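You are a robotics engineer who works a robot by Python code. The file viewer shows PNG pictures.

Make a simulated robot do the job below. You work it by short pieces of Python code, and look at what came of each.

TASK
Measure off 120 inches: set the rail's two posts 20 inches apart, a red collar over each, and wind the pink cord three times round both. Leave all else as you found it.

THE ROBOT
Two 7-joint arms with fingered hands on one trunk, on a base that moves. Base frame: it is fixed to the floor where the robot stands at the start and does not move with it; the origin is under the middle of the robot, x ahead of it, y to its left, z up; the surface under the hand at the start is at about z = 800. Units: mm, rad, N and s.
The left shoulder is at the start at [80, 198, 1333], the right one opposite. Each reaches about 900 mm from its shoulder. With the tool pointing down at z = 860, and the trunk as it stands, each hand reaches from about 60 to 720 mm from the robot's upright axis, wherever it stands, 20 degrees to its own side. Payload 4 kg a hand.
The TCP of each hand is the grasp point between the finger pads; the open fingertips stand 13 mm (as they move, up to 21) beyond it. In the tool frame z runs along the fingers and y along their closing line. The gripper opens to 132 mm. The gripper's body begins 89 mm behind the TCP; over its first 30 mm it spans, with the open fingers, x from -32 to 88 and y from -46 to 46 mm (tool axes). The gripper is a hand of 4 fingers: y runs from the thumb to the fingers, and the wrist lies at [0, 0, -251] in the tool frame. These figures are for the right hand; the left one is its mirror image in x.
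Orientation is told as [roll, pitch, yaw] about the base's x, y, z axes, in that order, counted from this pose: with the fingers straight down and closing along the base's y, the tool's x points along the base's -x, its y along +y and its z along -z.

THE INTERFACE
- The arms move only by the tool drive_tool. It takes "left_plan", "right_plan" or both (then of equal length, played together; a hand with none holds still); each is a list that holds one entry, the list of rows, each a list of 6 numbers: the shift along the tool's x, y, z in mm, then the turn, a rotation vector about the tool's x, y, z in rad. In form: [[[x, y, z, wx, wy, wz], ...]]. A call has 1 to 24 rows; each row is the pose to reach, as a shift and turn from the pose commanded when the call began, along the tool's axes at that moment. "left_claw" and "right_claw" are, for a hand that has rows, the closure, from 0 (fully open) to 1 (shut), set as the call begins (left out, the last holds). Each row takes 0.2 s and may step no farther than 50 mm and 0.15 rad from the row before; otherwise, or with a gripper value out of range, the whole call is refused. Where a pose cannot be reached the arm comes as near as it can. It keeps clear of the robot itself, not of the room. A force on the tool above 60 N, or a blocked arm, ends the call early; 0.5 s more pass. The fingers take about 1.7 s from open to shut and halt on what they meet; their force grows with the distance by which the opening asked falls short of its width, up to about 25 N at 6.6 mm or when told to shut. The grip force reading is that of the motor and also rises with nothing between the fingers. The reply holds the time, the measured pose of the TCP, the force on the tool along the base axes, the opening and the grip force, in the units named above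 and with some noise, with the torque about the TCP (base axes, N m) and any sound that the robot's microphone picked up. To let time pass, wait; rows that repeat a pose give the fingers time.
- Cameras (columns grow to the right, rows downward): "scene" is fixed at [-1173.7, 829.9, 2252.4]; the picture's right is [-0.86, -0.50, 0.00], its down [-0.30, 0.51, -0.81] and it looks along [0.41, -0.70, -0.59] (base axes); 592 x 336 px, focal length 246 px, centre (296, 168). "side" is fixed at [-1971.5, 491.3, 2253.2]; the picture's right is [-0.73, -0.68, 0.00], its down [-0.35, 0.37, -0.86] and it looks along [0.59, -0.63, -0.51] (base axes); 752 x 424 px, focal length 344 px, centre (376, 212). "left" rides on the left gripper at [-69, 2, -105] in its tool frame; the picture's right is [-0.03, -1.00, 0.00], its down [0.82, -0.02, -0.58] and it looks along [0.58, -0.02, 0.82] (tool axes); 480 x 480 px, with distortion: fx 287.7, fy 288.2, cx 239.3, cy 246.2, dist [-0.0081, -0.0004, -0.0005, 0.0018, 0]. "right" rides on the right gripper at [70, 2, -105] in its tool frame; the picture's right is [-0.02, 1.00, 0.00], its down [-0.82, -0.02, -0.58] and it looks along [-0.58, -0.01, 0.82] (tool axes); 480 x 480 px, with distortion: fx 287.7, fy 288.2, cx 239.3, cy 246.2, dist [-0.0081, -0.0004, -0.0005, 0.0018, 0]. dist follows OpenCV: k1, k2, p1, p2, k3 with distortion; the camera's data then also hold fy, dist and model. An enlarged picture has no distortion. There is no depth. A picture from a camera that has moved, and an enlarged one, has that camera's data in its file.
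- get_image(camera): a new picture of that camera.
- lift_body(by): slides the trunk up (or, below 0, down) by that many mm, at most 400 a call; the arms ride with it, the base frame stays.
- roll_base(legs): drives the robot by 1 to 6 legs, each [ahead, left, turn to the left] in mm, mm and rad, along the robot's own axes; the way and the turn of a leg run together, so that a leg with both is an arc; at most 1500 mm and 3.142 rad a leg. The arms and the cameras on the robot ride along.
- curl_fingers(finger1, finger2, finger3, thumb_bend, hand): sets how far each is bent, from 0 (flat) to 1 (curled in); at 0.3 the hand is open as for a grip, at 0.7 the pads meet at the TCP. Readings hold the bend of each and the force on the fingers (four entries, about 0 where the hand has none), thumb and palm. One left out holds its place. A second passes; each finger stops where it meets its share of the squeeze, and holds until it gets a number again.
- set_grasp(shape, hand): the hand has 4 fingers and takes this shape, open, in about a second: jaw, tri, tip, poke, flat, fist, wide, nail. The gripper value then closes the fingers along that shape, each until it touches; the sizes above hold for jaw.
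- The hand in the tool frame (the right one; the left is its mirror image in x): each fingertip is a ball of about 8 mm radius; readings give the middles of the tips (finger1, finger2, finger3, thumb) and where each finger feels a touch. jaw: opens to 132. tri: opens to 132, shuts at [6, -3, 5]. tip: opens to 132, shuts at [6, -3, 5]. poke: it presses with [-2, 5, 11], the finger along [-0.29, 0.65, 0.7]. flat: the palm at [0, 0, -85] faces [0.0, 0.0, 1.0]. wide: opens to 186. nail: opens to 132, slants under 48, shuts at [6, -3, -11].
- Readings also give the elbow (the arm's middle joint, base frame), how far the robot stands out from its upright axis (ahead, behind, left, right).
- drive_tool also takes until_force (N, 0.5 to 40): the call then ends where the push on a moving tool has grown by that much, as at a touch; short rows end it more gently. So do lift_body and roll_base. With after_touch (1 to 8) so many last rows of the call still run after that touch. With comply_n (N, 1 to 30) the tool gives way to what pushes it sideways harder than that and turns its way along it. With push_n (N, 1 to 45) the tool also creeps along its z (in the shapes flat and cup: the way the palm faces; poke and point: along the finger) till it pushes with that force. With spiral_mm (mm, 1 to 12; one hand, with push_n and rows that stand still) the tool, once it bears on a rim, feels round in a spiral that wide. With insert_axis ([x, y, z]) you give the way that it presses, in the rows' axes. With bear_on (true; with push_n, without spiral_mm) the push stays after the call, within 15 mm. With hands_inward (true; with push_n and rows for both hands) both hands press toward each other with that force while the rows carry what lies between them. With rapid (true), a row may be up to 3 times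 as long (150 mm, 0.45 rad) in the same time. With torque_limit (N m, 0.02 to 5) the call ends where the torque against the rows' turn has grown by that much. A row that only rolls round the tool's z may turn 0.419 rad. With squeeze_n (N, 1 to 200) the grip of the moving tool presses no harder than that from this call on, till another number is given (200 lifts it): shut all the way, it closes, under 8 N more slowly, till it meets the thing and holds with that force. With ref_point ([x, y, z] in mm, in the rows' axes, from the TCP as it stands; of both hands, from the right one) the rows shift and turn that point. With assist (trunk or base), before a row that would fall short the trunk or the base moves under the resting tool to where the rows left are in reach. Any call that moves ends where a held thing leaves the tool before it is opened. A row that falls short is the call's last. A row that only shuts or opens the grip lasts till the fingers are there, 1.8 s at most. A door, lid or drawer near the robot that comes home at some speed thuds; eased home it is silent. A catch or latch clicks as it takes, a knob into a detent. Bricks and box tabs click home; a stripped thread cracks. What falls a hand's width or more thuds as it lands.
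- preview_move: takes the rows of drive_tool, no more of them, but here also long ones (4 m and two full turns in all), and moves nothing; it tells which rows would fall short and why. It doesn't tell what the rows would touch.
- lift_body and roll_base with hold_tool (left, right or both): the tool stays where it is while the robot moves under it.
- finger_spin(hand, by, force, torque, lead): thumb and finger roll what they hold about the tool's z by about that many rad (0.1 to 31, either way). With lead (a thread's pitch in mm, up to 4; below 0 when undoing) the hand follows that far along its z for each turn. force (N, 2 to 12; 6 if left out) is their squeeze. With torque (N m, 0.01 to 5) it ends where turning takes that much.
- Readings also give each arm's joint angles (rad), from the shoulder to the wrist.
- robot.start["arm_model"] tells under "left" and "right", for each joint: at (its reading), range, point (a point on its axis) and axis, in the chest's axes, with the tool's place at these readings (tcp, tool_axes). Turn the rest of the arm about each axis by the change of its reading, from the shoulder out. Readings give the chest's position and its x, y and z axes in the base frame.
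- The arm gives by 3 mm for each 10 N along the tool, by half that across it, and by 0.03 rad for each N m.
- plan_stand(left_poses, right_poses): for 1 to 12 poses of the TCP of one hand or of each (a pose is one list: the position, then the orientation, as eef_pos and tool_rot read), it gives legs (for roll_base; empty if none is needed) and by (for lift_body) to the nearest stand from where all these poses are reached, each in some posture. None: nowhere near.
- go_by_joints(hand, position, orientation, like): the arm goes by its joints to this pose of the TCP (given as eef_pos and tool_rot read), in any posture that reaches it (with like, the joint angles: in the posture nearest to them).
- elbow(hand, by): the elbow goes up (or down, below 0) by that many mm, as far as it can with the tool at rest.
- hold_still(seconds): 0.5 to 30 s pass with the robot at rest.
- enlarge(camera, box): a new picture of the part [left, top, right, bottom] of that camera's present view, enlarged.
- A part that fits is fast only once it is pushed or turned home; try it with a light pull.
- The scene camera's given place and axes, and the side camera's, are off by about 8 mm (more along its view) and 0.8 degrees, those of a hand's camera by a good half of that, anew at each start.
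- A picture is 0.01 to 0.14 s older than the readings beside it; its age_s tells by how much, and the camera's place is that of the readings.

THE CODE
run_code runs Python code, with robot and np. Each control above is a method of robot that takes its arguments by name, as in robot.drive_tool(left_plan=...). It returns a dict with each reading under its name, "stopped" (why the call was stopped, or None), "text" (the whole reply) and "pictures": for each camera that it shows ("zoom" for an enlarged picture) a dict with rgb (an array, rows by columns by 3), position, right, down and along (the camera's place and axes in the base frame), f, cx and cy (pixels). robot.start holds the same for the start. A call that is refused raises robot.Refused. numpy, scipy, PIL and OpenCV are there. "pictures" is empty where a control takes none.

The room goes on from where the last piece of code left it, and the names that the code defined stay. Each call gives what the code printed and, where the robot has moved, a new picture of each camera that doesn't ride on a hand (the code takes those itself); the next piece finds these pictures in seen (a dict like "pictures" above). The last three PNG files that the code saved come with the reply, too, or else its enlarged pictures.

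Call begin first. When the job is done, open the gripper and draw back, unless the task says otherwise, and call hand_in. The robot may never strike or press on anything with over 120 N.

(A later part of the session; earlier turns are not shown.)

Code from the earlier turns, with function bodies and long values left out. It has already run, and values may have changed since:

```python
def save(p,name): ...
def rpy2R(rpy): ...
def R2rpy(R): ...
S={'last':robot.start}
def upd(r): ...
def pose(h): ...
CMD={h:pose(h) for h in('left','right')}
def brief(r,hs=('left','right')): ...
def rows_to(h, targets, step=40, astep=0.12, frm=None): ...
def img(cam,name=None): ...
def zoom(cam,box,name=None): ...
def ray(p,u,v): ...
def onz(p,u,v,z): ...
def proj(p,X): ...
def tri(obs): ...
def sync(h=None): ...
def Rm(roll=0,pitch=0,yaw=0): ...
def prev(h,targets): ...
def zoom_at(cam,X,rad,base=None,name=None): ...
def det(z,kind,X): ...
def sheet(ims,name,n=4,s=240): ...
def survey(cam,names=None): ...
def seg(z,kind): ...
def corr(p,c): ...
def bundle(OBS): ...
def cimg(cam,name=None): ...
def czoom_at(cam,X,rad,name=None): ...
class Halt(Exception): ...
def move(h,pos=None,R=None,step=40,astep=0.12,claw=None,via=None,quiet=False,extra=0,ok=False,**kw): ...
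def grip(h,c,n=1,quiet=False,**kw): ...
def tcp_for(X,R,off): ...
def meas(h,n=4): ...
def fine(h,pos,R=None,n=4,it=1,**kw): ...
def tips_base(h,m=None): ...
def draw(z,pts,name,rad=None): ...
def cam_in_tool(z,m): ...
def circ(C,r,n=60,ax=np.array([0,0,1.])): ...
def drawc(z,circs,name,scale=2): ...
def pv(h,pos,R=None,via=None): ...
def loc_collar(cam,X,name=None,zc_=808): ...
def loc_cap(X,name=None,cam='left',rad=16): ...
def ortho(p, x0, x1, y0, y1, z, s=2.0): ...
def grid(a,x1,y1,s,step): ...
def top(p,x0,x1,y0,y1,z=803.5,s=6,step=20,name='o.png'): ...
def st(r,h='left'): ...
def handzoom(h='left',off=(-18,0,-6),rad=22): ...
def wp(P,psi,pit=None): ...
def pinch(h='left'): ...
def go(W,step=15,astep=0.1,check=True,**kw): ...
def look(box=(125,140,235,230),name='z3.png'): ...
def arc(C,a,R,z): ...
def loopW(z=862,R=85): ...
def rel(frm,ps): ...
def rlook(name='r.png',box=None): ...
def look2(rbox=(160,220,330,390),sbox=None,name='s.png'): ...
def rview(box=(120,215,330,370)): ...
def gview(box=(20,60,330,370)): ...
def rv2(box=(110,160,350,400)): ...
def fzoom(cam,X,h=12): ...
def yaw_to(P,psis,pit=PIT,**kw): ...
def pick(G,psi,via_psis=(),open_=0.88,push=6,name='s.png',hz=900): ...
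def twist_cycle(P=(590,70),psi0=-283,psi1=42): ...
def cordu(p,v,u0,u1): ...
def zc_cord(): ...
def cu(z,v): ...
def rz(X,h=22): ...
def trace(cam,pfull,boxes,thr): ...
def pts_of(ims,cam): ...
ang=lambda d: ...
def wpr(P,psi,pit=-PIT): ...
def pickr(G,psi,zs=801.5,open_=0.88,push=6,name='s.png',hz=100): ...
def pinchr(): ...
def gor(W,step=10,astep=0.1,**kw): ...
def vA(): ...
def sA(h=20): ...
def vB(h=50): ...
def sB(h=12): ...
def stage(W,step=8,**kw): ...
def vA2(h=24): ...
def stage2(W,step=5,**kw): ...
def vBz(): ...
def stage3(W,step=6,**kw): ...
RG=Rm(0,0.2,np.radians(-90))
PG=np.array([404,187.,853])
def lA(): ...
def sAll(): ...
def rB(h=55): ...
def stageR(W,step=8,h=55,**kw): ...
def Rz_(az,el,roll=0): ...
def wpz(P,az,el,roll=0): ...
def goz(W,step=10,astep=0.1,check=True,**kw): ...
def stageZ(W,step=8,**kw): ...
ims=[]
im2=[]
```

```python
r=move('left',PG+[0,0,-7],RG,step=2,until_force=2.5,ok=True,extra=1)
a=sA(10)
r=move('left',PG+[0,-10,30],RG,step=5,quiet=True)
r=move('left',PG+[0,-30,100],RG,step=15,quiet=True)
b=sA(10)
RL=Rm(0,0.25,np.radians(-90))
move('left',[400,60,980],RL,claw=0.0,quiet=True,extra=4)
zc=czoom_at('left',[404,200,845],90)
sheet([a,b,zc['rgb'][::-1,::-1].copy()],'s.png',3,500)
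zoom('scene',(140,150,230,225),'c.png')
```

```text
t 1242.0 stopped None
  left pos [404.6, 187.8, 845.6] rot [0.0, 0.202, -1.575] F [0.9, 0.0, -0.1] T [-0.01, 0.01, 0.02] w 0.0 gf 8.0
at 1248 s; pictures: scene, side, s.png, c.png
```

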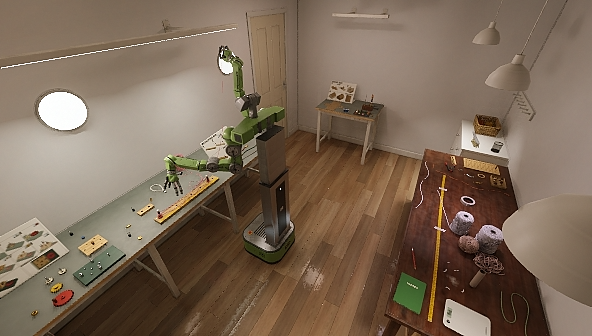

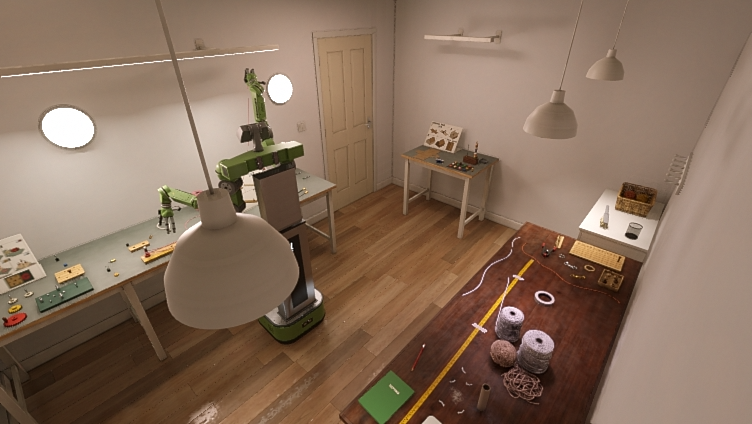

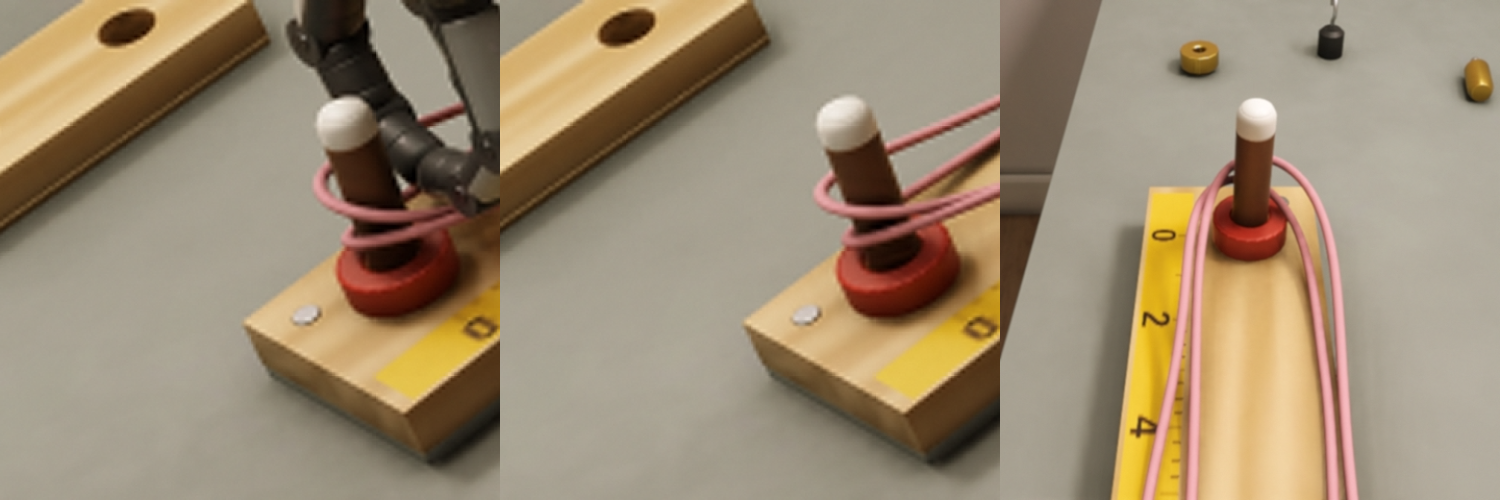

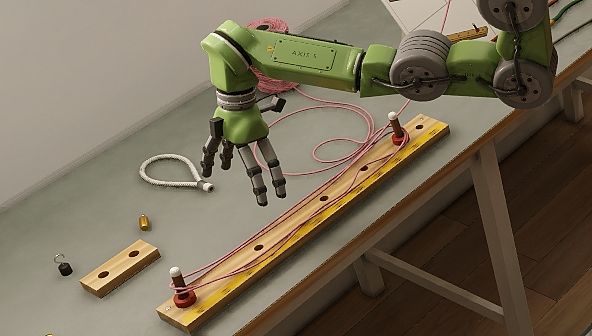

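```python
RL=Rm(0,0.5,np.radians(-215))
via=[(np.array([330,40,1010.]),Rm(0,0.3,np.radians(-140)))]
assert pv('left',[250,20,1020],RL,via=via)
move('left',[250,20,1020],RL,via=via,quiet=True)
r=upd(robot.lift_body(by=70,hold_tool='right')); sync(); print(r['stopped'],r['chest position'],pinchr())
def lB(h=40,X=[425,-290,855]):
    p=cimg('left'); u,v=proj(p,X)
    u=min(max(u,h),480-h); v=min(max(v,h),480-h)
    return zoom('left',[u-h,v-h,u+h,v+h])['rgb'][::-1,::-1].copy()
ims=[];im2=[]
def stageZ(W,step=10,h=40,**kw):
    goz(W,step=step,**kw); ims.append(sB(14)); im2.append(lB(h))
stageZ([([455,-690,1880],-10,20,-15)])
stageZ([([430,-615,1912],-4,24,-15)])
sheet(ims+im2,'s.png',2,480)
```

```text
preview: every row is in reach
None [-75.8, -471.1, 1384.8] [ 472.668 -782.805 1843.865]
preview: every row is in reach
pinchr [ 455. -690. 1880.] F [0.12, 0.12, -0.13] gf 25.0 j [-0.168, 1.403, 0.925, 1.052, 0.22, -1.744, -2.424]
preview: every row is in reach
pinchr [ 430. -614. 1913.] F [-0.02, -0.48, -0.22] gf 25.5 j [-0.426, 1.482, 0.883, 1.028, 0.035, -1.648, -2.503]
at 1259 s; pictures: scene, side, s.png
```

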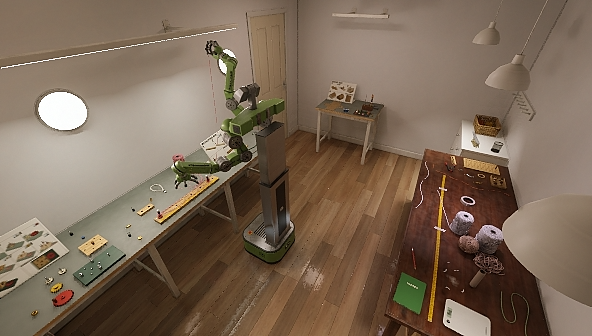

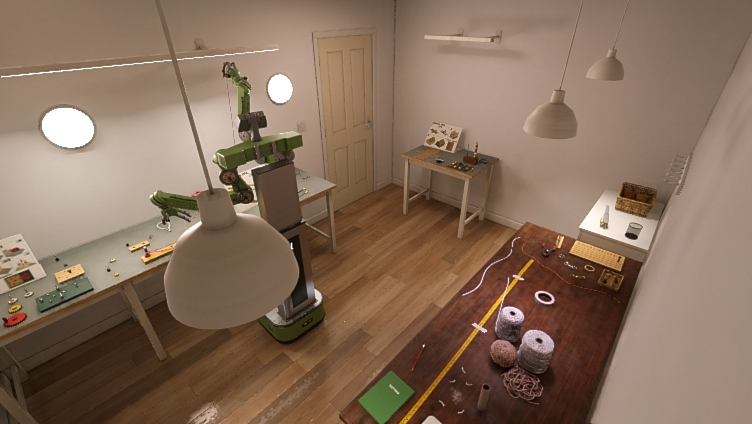

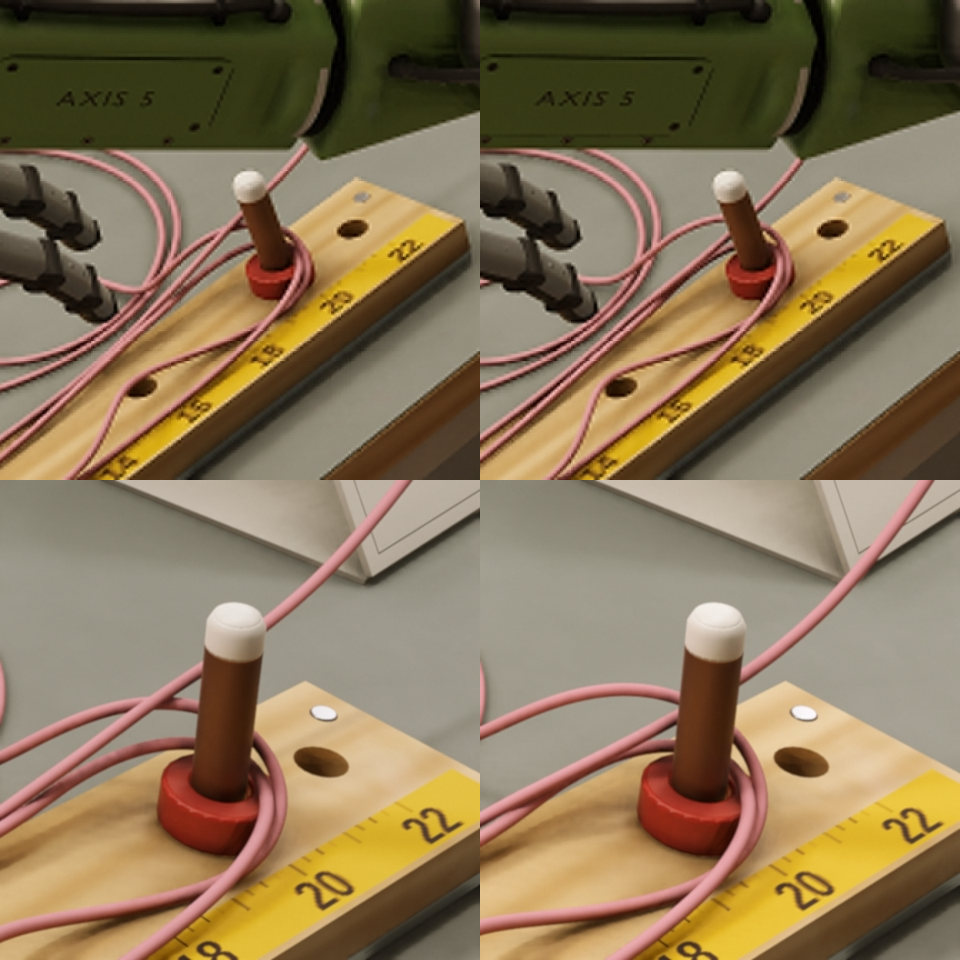

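```python
ims=[];im2=[]
def rollto(P,dz=0,hold='left',h=45):
    p=pinchr(); d=np.array(P[:2])-p[:2]; th=LAST['robot x, y, heading'][2] if 'LAST' in globals() and 'robot x, y, heading' in LAST else 0
    c,s=np.cos(th),np.sin(th)
    kw={'hold_tool':hold} if hold else {}
    r=upd(robot.roll_base(legs=[[float(c*d[0]+s*d[1]),float(-s*d[0]+c*d[1]),float(-th)]],**kw)); sync()
    if dz: move('right',CMD['right'][0]+[0,0,dz],step=8,quiet=True,extra=2)
    print(r['stopped'],r['robot x, y, heading'],pinchr().round(),pose('left')[0])
    ims.append(lB(h))
rollto([315,-590]); rollto([215,-515],-5); rollto([145,-405],-8)
sheet(ims,'s.png',3,500)
```

```text
None [-190.7, -447.3, -0.005] [ 316. -590. 1913.] [ 251.8   21.6 1087.1]
None [-292.0, -377.7, 0.003] [ 214. -516. 1908.] [ 251.1   19.9 1088.2]
None [-365.7, -262.1, -0.002] [ 145. -404. 1899.] [ 251.1   20.9 1088.8]
at 1272 s; pictures: scene, side, s.png
```

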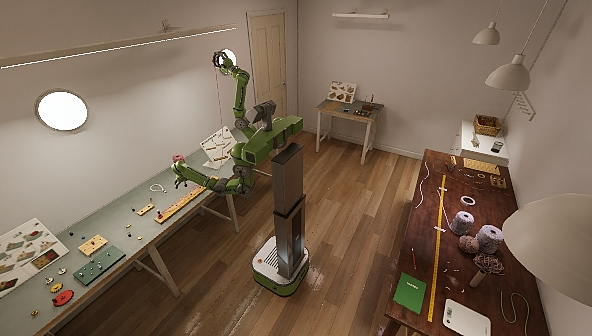

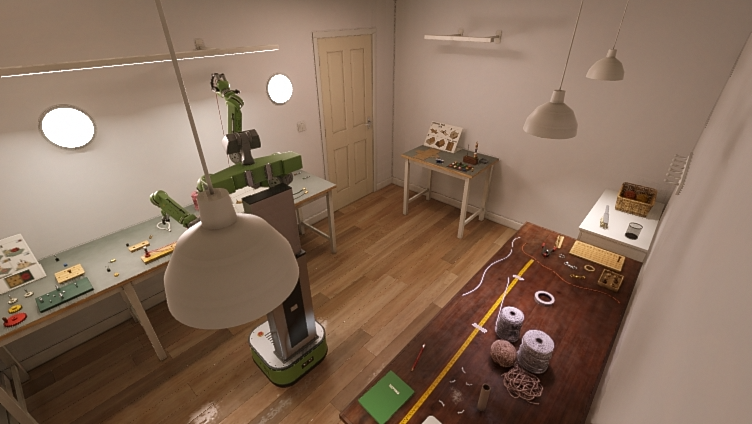

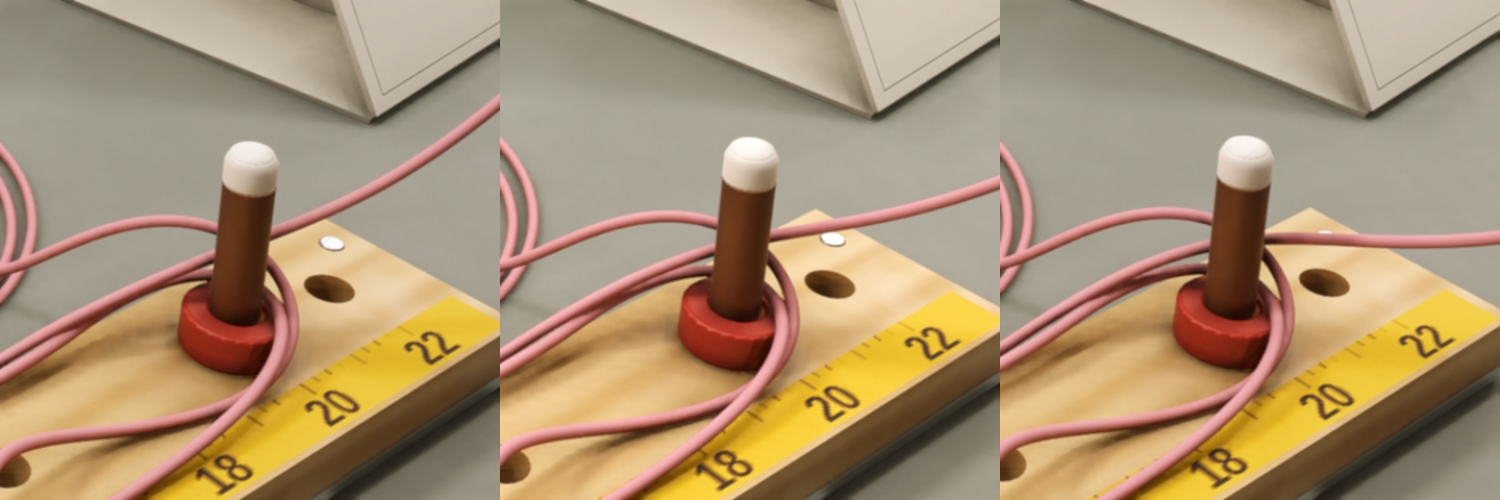

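```python
ims=[]
move('right',CMD['right'][0]+[0,0,-10],step=8,quiet=True)
rollto([125,-280],-14); rollto([155,-150],-16); rollto([235,-50],-16)
sheet(ims,'s.png',3,500)
zoom('scene',(110,40,270,225),'c.png')
```

```text
None [-383.0, -137.8, -0.008] [ 126. -279. 1874.] [ 250.5   20.5 1088.3]
None [-355.0, -6.2, -0.004] [ 156. -150. 1860.] [ 250.6   20.3 1090.8]
None [-274.7, 88.9, -0.002] [ 234.  -49. 1843.] [ 251.2   20.3 1088.4]
at 1288 s; pictures: scene, side, s.png, c.png
```

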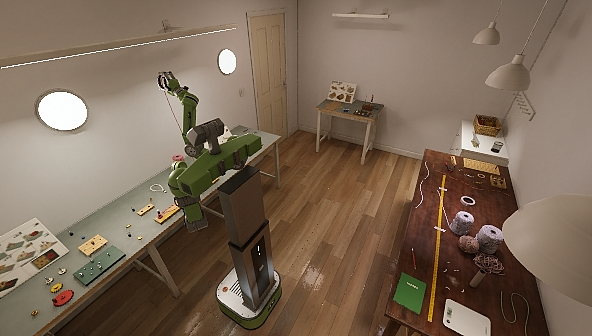

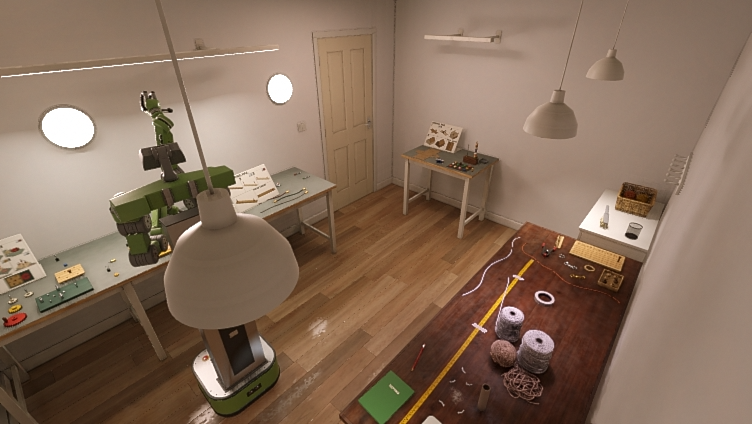

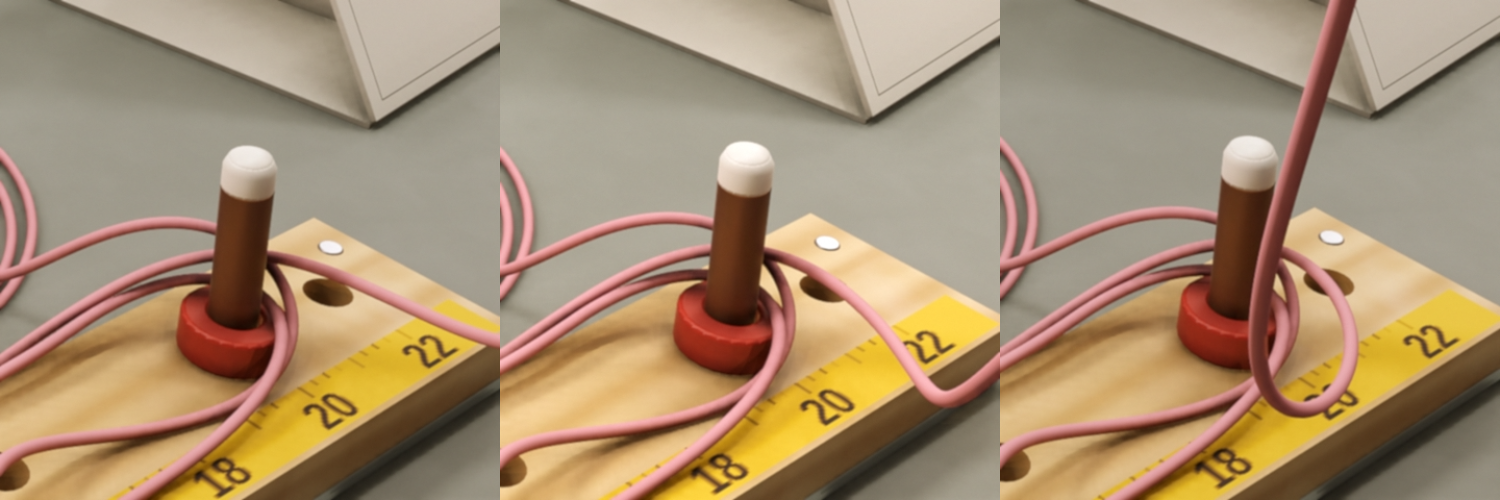

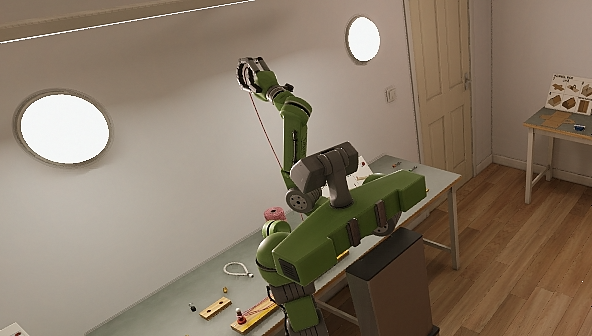

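```python
RL=Rm(0,0.45,np.radians(-250))
via=[(np.array([170,200,1080.]),Rm(0,0.45,np.radians(-235)))]
assert pv('left',[160,430,1050],RL,via=via)
move('left',[160,430,1050],RL,via=via,quiet=True)
goz([([300,30,1812],0,20,-15)],step=10)
r=upd(robot.roll_base(legs=[[110,130,0]],hold_tool='right')); sync(); print(r['stopped'],r['robot x, y, heading'],pinchr(),pose('left')[0])
def lAll(box=(130,170,350,390)): return zoom('left',box)['rgb'][::-1,::-1].copy()
ims=[]
goz([([352,120,1750],0,15,-15)],step=10); ims.append(lAll())
r=upd(robot.roll_base(legs=[[10,130,0]],hold_tool='right')); sync(); print(r['stopped'],r['robot x, y, heading'],pinchr(),pose('left')[0])
goz([([372,210,1650],5,5,-15)],step=10); ims.append(lAll())
sheet(ims,'s.png',2,640)
```

```text
preview: every row is in reach
STOP stopped in row 8 (right hand): the arm was blocked; the commanded pose is now the measured one
t 1290.7 stopped stopped in row 8 (right hand): the arm was blocked; the commanded pose is now the measured one
  left pos [169.5, 242.6, 1076.2] rot [-0.007, 0.47, 2.12] F [0.1, -0.4, 0.5] T [0.02, 0.01, 0.01] w 131.1 gf 0.1
Traceback (most recent call last):
  File "code177", line 4, in <module>
    move('left',[160,430,1050],RL,via=via,quiet=True)
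    ~~~~^^^^^^^^^^^^^^^^^^^^^^^^^^^^^^^^^^^^^^^^^^^^^
  File "code14", line 19, in move
    if bad and not ok: raise Halt(r['stopped'])
                       ^^^^^^^^^^^^^^^^^^^^^^^^
Halt: stopped in row 8 (right hand): the arm was blocked; the commanded pose is now the measured one
at 1291 s; hardest press of base, trunk or arm so far: 106 N; pictures: scene, side
```

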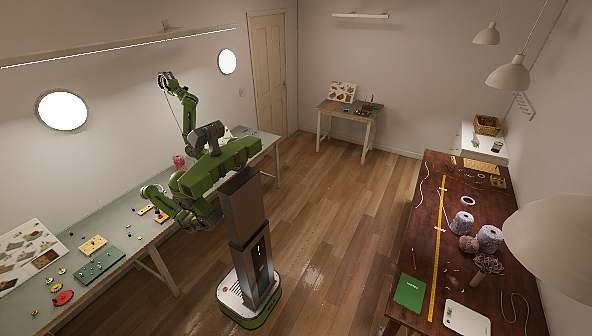

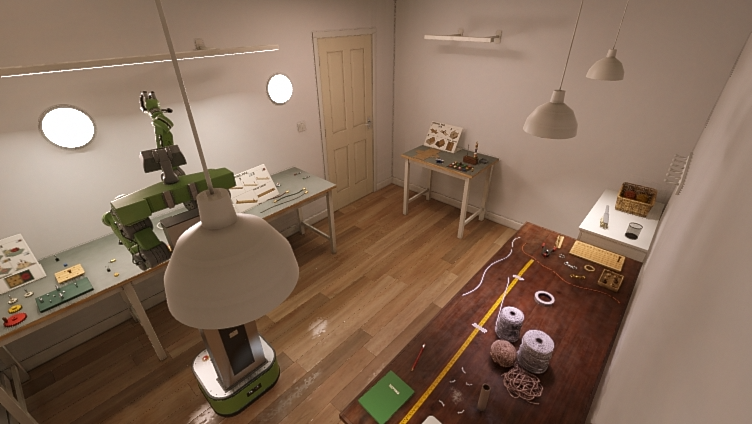

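```python
print(S['last']['text'])
a=zoom('scene',(140,60,260,190),'a.png'); b=zoom('side',(90,80,270,270),'b.png')
```

```text
time: 1290.7
left_eef_pos: [169.5, 242.6, 1076.2]
left_tool_rot: [-0.007, 0.47, 2.12]
left_force: [0.1, -0.4, 0.5]
left_ft_torque: [0.02, 0.01, 0.01]
left_grip_width: 131.1
left_grasp_force: 0.1
left_shape: nail
left_bend: [0.3, 0.3, 0.3, 0.31]
left_finger forces: [0.0, 0.0, 0.1, 0.0, 0.0, 0.0]
left_fingertips: [[-18.0, 74.4, 4.7], [18.4, 74.1, 5.7], [18.0, -73.8, 5.6], [-17.8, -74.0, 5.1]]
left_joint angles: [0.164, -0.716, 1.518, 1.396, 1.501, -2.564, -1.485]
left_elbow: [-157.5, 296.2, 1149.0]
right_eef_pos: [238.4, -30.5, 1850.2]
right_tool_rot: [-1.999, -0.241, 1.606]
right_force: [0.7, 0.8, 0.4]
right_ft_torque: [0.02, -0.03, 0.02]
right_grip_width: 0.0
right_grasp_force: 25.2
right_shape: nail
right_bend: [0.75, 0.76, 0.76, 0.83]
right_finger forces: [0.0, 0.0, 0.0, 0.0, 0.0, 0.1]
right_fingertips: [[18.3, 4.7, -10.0], [-17.6, 5.0, -9.4], [-18.2, -5.3, -10.0], [18.1, -5.6, -8.5]]
right_joint angles: [-0.428, 1.248, 0.974, 1.201, 0.051, -1.682, -2.503]
right_elbow: [52.0, 3.5, 1445.6]
left joints allow a turn about the tool's z of: [1.745, 0.0]
the left upper arm leant on something, up to 106 N
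trunk travel left (down, up): [-778.0, 62.0]
robot x, y, heading: [-274.7, 88.9, -0.002]
stands out: [529.0, 275.0, 309.0, 287.0]
chest position: [-272.0, 92.0, 1369.1]
chest axes: [[1.0, -0.0029, -0.0019], [0.0029, 1.0, -0.0007], [0.002, 0.0007, 1.0]]
hardest press of base, trunk or arm so far: 106 N
stops so far: 3
stopped in row 8 (right hand): the arm was blocked; the commanded pose is now the measured one
at 1292 s; hardest press of base, trunk or arm so far: 106 N; pictures: a.png, b.png
```

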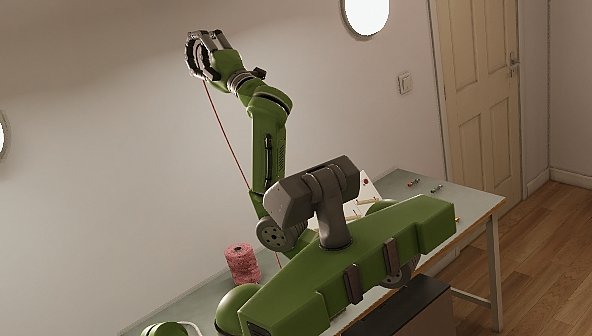

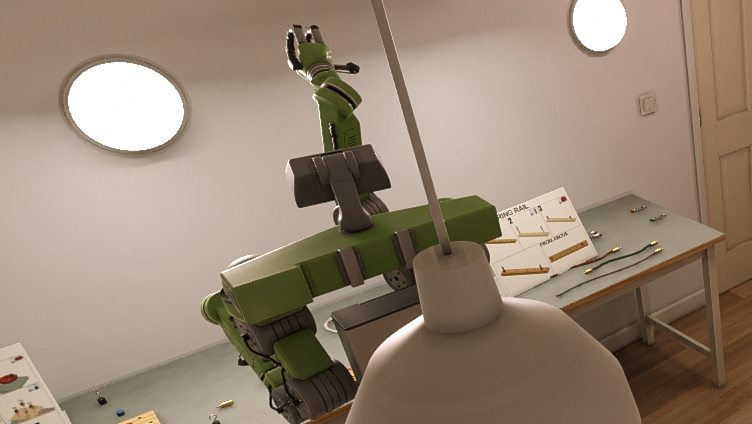

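```python
sync()
def chk(r):
    t=[l for l in r['text'].split('\n') if 'leant' in l or 'press' in l or 'stops so far' in l]
    print(r['left_joint angles'],r['right_joint angles'],t)
p,R=CMD['left']
r=move('left',p+[30,-15,0],R,step=6,extra=1); chk(r)
r=move('left',p+[100,-20,0],R,step=10,extra=1); chk(r)
print(r['left_elbow'],pinchr())
zoom('side',(90,150,210,290),'b.png')
```

```text
t 1294.0 stopped None
  left pos [200.0, 226.2, 1081.1] rot [-0.021, 0.47, 2.114] F [-0.5, 0.7, -0.2] T [0.04, 0.01, 0.0] w 131.1 gf 0.1
[0.101, -0.576, 1.484, 1.3, 1.443, -2.519, -1.475] [-0.429, 1.246, 0.976, 1.201, 0.049, -1.682, -2.505] ['the left upper arm leant on something, up to 102 N', 'hardest press of base, trunk or arm so far: 106 N', 'stops so far: 3']
t 1296.2 stopped None
  left pos [269.6, 220.6, 1081.4] rot [-0.021, 0.47, 2.114] F [0.7, 0.4, -0.7] T [0.01, -0.01, 0.02] w 131.1 gf 0.1
[0.07, -0.237, 1.347, 1.066, 1.365, -2.435, -1.531] [-0.431, 1.246, 0.976, 1.201, 0.049, -1.684, -2.505] ['hardest press of base, trunk or arm so far: 106 N', 'stops so far: 3']
[-70.5, 297.7, 1164.4] [ 234.466  -48.322 1843.492]
at 1296 s; hardest press of base, trunk or arm so far: 106 N; pictures: scene, side, b.png
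```

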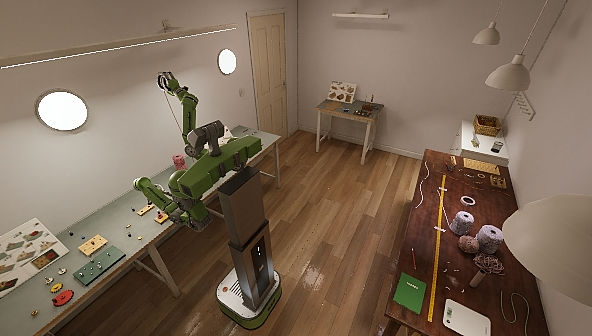

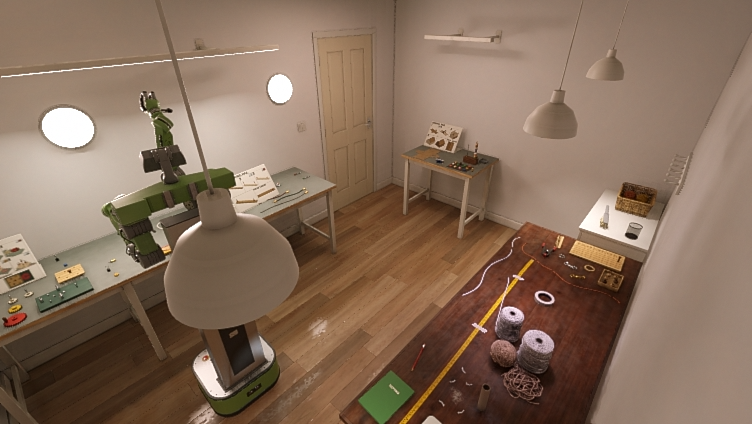

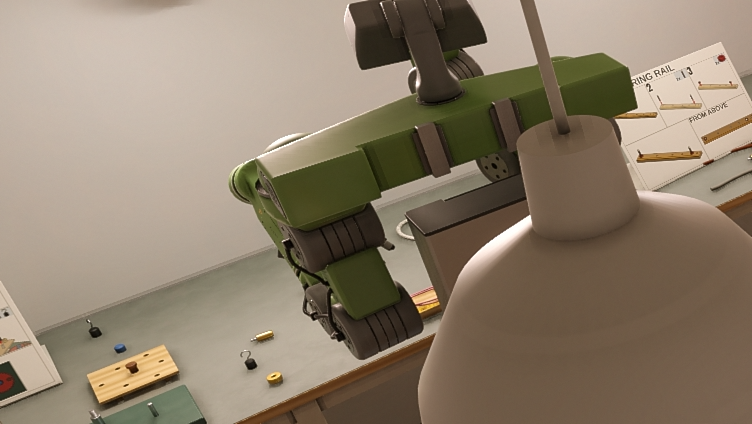

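```python
RL=Rm(0,0.4,np.radians(-245))
for P in ([290,300,1070],[285,400,1060],[255,490,1055],[215,560,1050]):
    assert pv('left',P,RL)
    r=move('left',P,RL,step=20,quiet=True); chk(r)
    if r['left_joint angles'][1]<-0.25: break
print(pinchr())
```

```text
preview: every row is in reach
[0.223, -0.028, 1.293, 0.836, 1.471, -2.576, -1.689] [-0.431, 1.246, 0.976, 1.203, 0.049, -1.684, -2.505] ['hardest press of base, trunk or arm so far: 106 N', 'stops so far: 3']
preview: every row is in reach
[0.433, 0.096, 1.211, 0.733, 1.531, -2.627, -1.857] [-0.431, 1.246, 0.977, 1.203, 0.049, -1.684, -2.505] ['hardest press of base, trunk or arm so far: 106 N', 'stops so far: 3']
preview: every row is in reach
[0.625, 0.161, 1.189, 0.613, 1.529, -2.63, -2.063] [-0.428, 1.206, 0.988, 1.236, 0.054, -1.691, -2.503] ['hardest press of base, trunk or arm so far: 106 N', 'stops so far: 3']
preview: every row is in reach
[0.782, 0.215, 1.154, 0.518, 1.499, -2.616, -2.255] [-0.426, 1.161, 1.0, 1.274, 0.058, -1.696, -2.501] ['hardest press of base, trunk or arm so far: 106 N', 'stops so far: 3']
[ 235.666  -47.722 1844.292]
at 1303 s; hardest press of base, trunk or arm so far: 106 N; pictures: scene, side
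```

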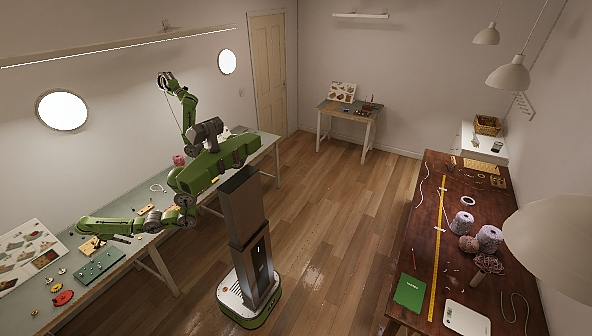

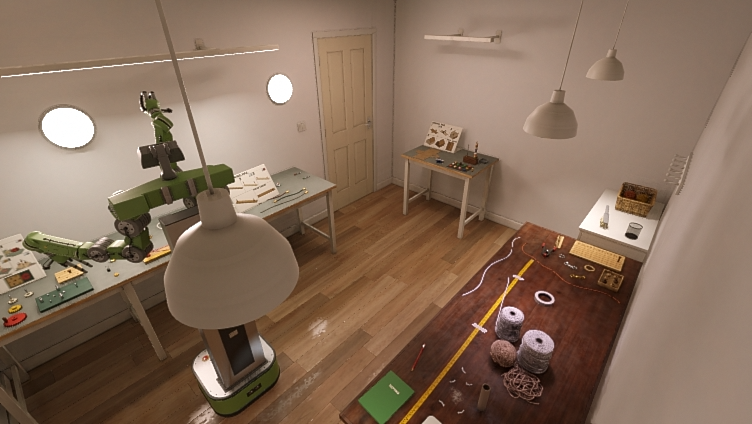

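```python
def lAll(h=90,X=[410,50,850]):
    p=cimg('left'); u,v=proj(p,X)
    u=min(max(u,h),480-h); v=min(max(v,h),480-h)
    return zoom('left',[u-h,v-h,u+h,v+h])['rgb'][::-1,::-1].copy()
ims=[lAll(80)]
r=goz([([300,30,1812],0,18,-15)],step=10)
r=upd(robot.roll_base(legs=[[10,130,0]],hold_tool='right')); sync(); print(r['stopped'],r['robot x, y, heading'],pinchr(),pose('left')[0]); chk(r)
r=goz([([352,120,1750],0,8,-15)],step=10); chk(r); ims.append(lAll(70))
r=goz([([372,210,1650],5,-10,-15)],step=10); chk(r); ims.append(lAll(70))
sheet(ims,'s.png',3,520)
```

```text
preview: every row is in reach
pinchr [ 302.   29. 1812.] F [-0.03, -0.33, 0.12] gf 25.1 j [-0.534, 1.171, 0.888, 1.169, -0.049, -1.588, -2.454]
None [-261.9, 224.4, -0.007] [ 300.687   28.517 1811.671] [ 226.7  689.4 1055.6]
[0.782, 0.218, 1.15, 0.518, 1.497, -2.615, -2.257] [-0.087, 1.093, 1.063, 1.182, 0.457, -1.747, -2.36] ['hardest press of base, trunk or arm so far: 106 N', 'stops so far: 3']
preview: every row is in reach
pinchr [ 352.  120. 1750.] F [0.16, -0.04, 0.05] gf 25.4 j [-0.375, 1.058, 0.976, 1.136, 0.168, -1.747, -2.351]
[0.782, 0.215, 1.154, 0.518, 1.499, -2.616, -2.255] [-0.375, 1.058, 0.976, 1.136, 0.168, -1.747, -2.351] ['hardest press of base, trunk or arm so far: 106 N', 'stops so far: 3']
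preview: every row is in reach
pinchr [ 372.  209. 1651.] F [-0.26, 0.13, -0.3] gf 24.6 j [-0.531, 1.002, 0.986, 1.014, 0.215, -1.972, -2.173]
[0.782, 0.215, 1.154, 0.518, 1.499, -2.616, -2.255] [-0.531, 1.002, 0.986, 1.014, 0.215, -1.972, -2.173] ['hardest press of base, trunk or arm so far: 106 N', 'stops so far: 3']
at 1317 s; hardest press of base, trunk or arm so far: 106 N; pictures: scene, side, s.png
```

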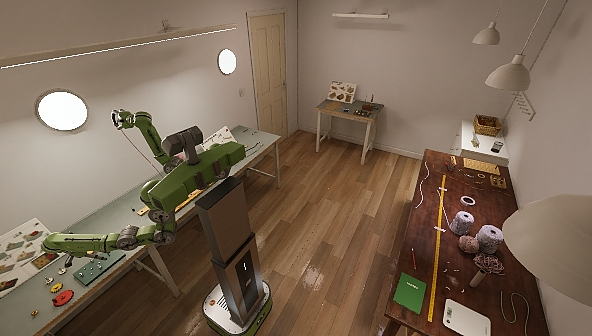

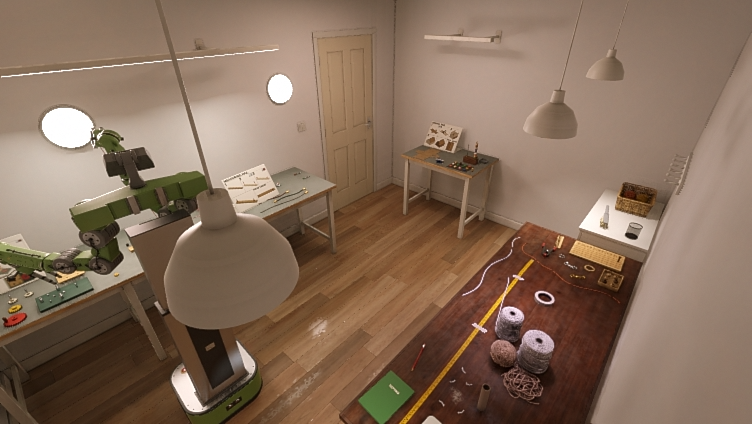

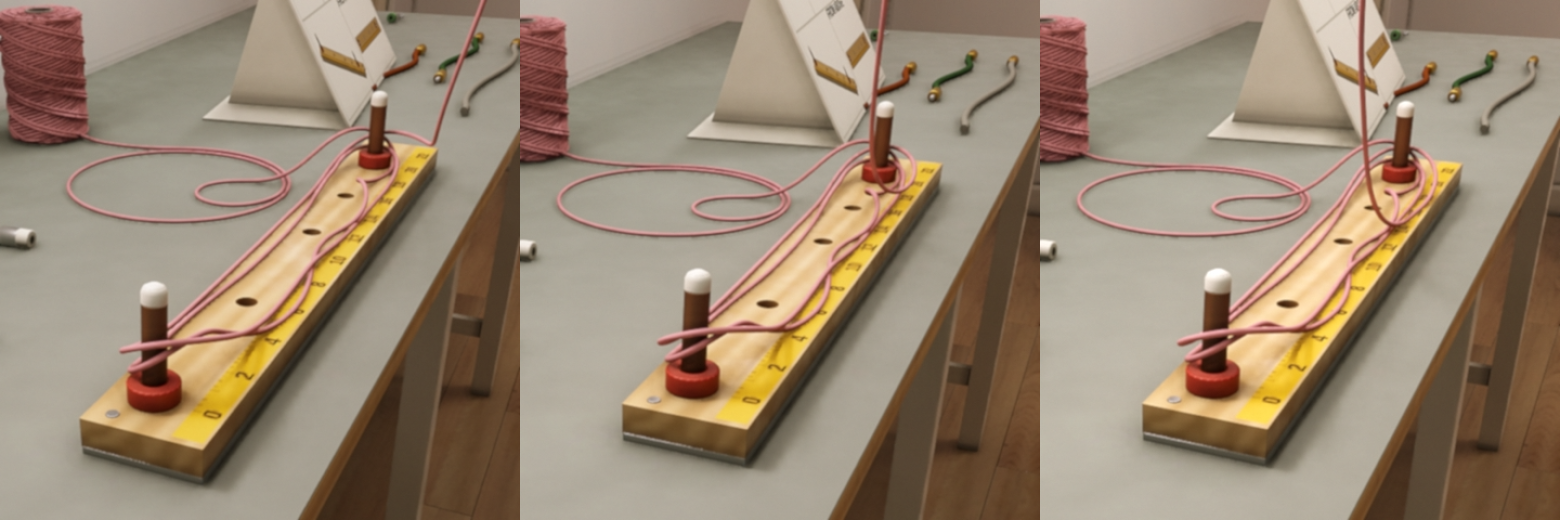

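```python
ims=[]
r=upd(robot.roll_base(legs=[[0,150,0]],hold_tool='right')); sync(); print(r['stopped'],r['robot x, y, heading'],pinchr(),pose('left')[0]); chk(r)
r=goz([([378,298,1552],5,-28,-12)],step=10); chk(r); ims.append(lAll(55))
r=goz([([374,384,1453],10,-42,-10)],step=10); chk(r); ims.append(lAll(55))
r=goz([([366,450,1385],14,-52,-8)],step=10); chk(r); ims.append(lAll(55))
sheet(ims,'s.png',3,520)
```

```text
None [-267.8, 371.0, -0.004] [ 373.023  210.295 1650.569] [ 227.2  839.4 1055.2]
[0.782, 0.216, 1.155, 0.517, 1.501, -2.618, -2.253] [-0.101, 0.899, 1.15, 1.058, 0.71, -2.107, -2.157] ['hardest press of base, trunk or arm so far: 106 N', 'stops so far: 3']
preview: every row is in reach
pinchr [ 378.  296. 1552.] F [-0.19, -0.16, -0.22] gf 24.9 j [-0.34, 0.838, 1.182, 0.908, 0.648, -2.346, -2.002]
[0.782, 0.216, 1.155, 0.517, 1.501, -2.618, -2.253] [-0.34, 0.838, 1.182, 0.908, 0.648, -2.346, -2.002] ['hardest press of base, trunk or arm so far: 106 N', 'stops so far: 3']
preview: every row is in reach
pinchr [ 373.  382. 1453.] F [0.13, -0.11, 0.41] gf 25.4 j [-0.482, 0.749, 1.176, 0.792, 0.691, -2.423, -1.909]
[0.782, 0.215, 1.155, 0.517, 1.501, -2.618, -2.253] [-0.482, 0.749, 1.176, 0.792, 0.691, -2.423, -1.909] ['hardest press of base, trunk or arm so far: 106 N', 'stops so far: 3']
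preview: every row is in reach
pinchr [ 366.  448. 1385.] F [-0.25, 0.45, -0.29] gf 24.8 j [-0.576, 0.763, 1.1, 0.675, 0.714, -2.423, -1.881]
[0.782, 0.215, 1.157, 0.517, 1.501, -2.618, -2.253] [-0.576, 0.763, 1.1, 0.675, 0.714, -2.423, -1.881] ['hardest press of base, trunk or arm so far: 106 N', 'stops so far: 3']
at 1331 s; hardest press of base, trunk or arm so far: 106 N; pictures: scene, side, s.png
```

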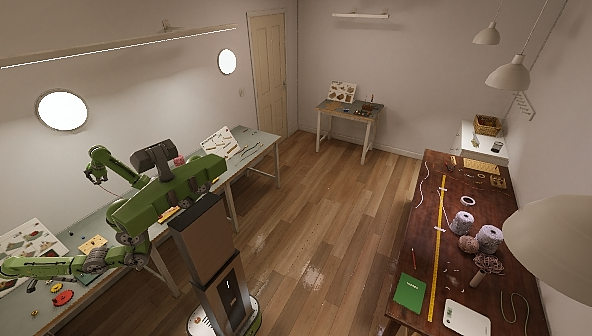

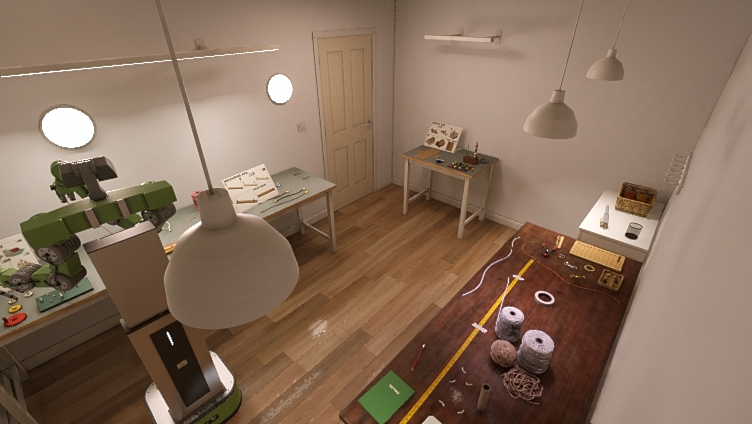

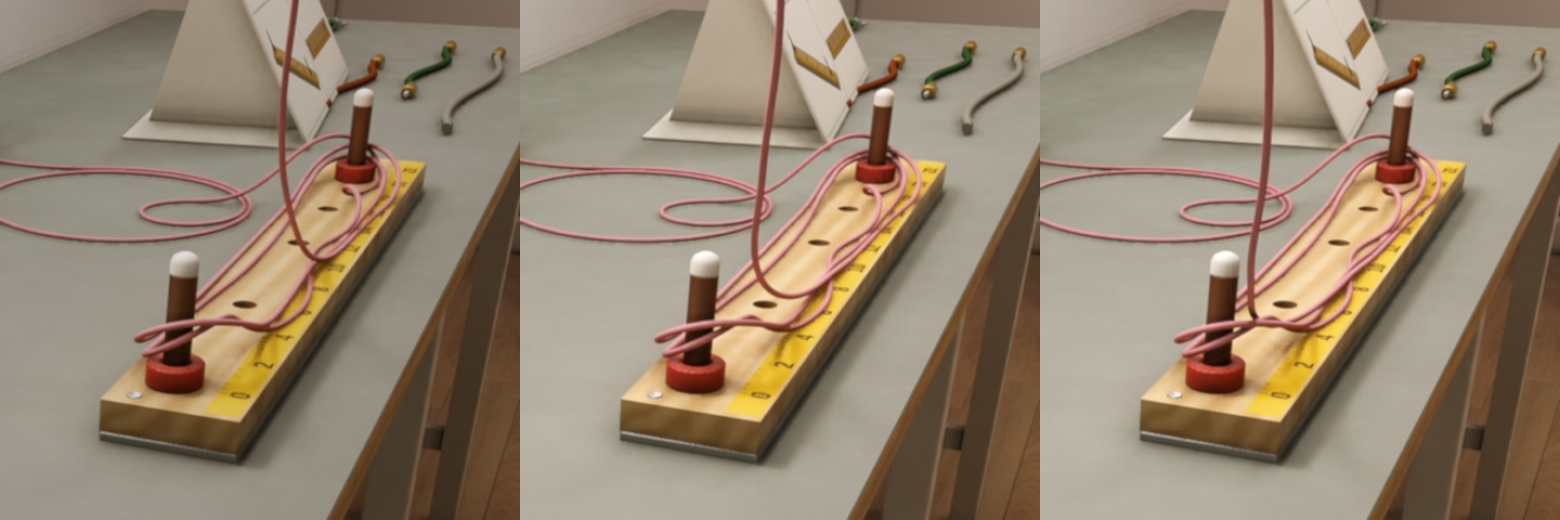

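```python
ims=[]
def lA2(h=28): return lAll(h,[410,235,865])
ims.append(lA2())
r=goz([([358,475,1345],15,-55,-8)],step=8); ims.append(lA2())
r=goz([([358,490,1315],16,-57,-8)],step=8); chk(r); ims.append(lA2())
sheet(ims,'s.png',3,500)
```

```text
preview: every row is in reach
pinchr [ 358.  474. 1346.] F [0.53, 0.56, -0.14] gf 24.8 j [-0.616, 0.721, 1.07, 0.672, 0.695, -2.391, -1.869]
preview: every row is in reach
pinchr [ 357.  489. 1315.] F [0.24, -0.11, -0.23] gf 24.9 j [-0.634, 0.716, 1.005, 0.695, 0.684, -2.36, -1.88]
[0.782, 0.215, 1.169, 0.508, 1.508, -2.625, -2.244] [-0.634, 0.716, 1.005, 0.695, 0.684, -2.36, -1.88] ['hardest press of base, trunk or arm so far: 106 N', 'stops so far: 3']
at 1334 s; hardest press of base, trunk or arm so far: 106 N; pictures: scene, side, s.png
```

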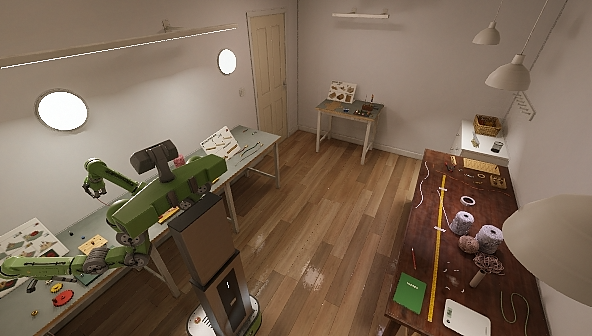

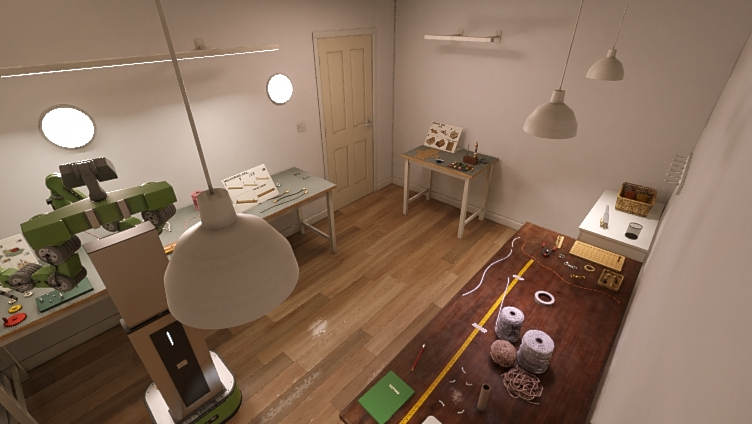

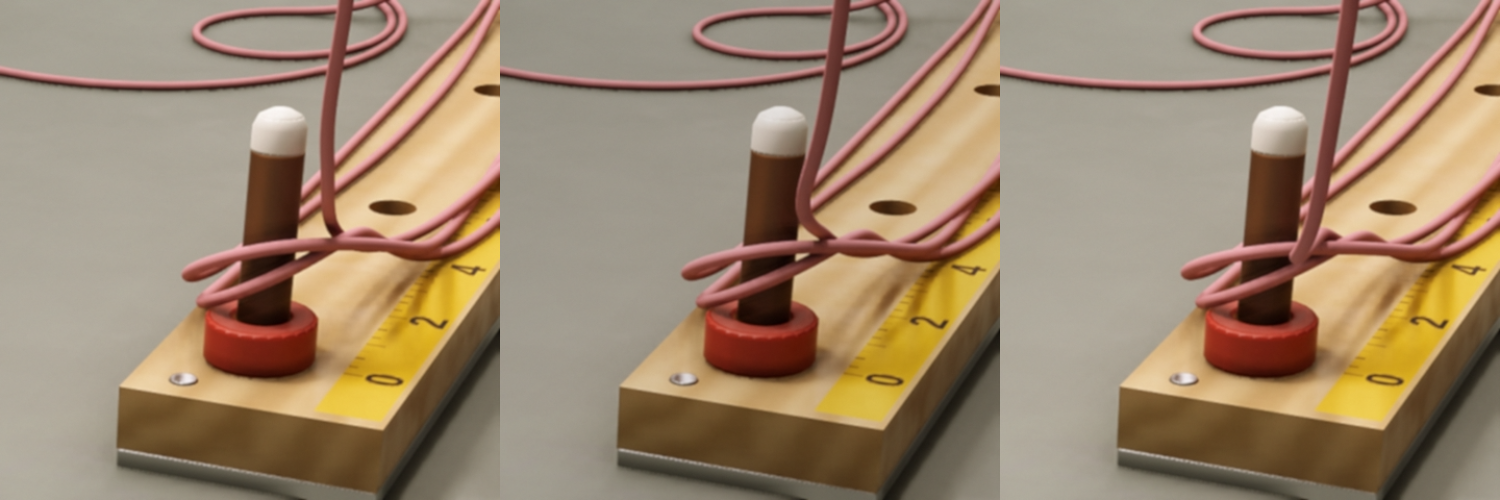

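```python
ims=[]
def rollto(P,dz=0):
    p=pinchr(); d=np.array(P[:2])-p[:2]; th=S['last']['robot x, y, heading'][2]
    c,s=np.cos(th),np.sin(th)
    r=upd(robot.roll_base(legs=[[float(c*d[0]+s*d[1]),float(-s*d[0]+c*d[1]),0.]])); sync()
    if dz: move('right',CMD['right'][0]+[0,0,dz],step=8,quiet=True,extra=2)
    print(r['stopped'],r['robot x, y, heading'],pinchr().round(),pose('left')[0])
    ims.append(lA2(32))
move('right',CMD['right'][0]+[0,0,-10],step=5,quiet=True)
rollto([450,478],-12); rollto([540,432],-10)
r=goz([([610,355,1275],8,-57,-8)],step=8); chk(r); ims.append(lA2(32))
sheet(ims,'s.png',3,500)
```

```text
None [-166.3, 358.3, -0.0] [ 452.  477. 1292.] [ 322.8  827.3 1054.3]
None [-78.1, 314.4, -0.009] [ 540.  430. 1282.] [ 409.6  780.3 1054.2]
preview: every row is in reach
pinchr [ 605.  357. 1278.] F [0.03, 0.26, -0.03] gf 24.9 j [-0.476, 0.735, 0.88, 0.707, 0.585, -2.192, -1.983]
[0.78, 0.215, 1.166, 0.51, 1.506, -2.623, -2.246] [-0.476, 0.735, 0.88, 0.707, 0.585, -2.192, -1.983] ['hardest press of base, trunk or arm so far: 106 N', 'stops so far: 3']
at 1346 s; hardest press of base, trunk or arm so far: 106 N; pictures: scene, side, s.png
```

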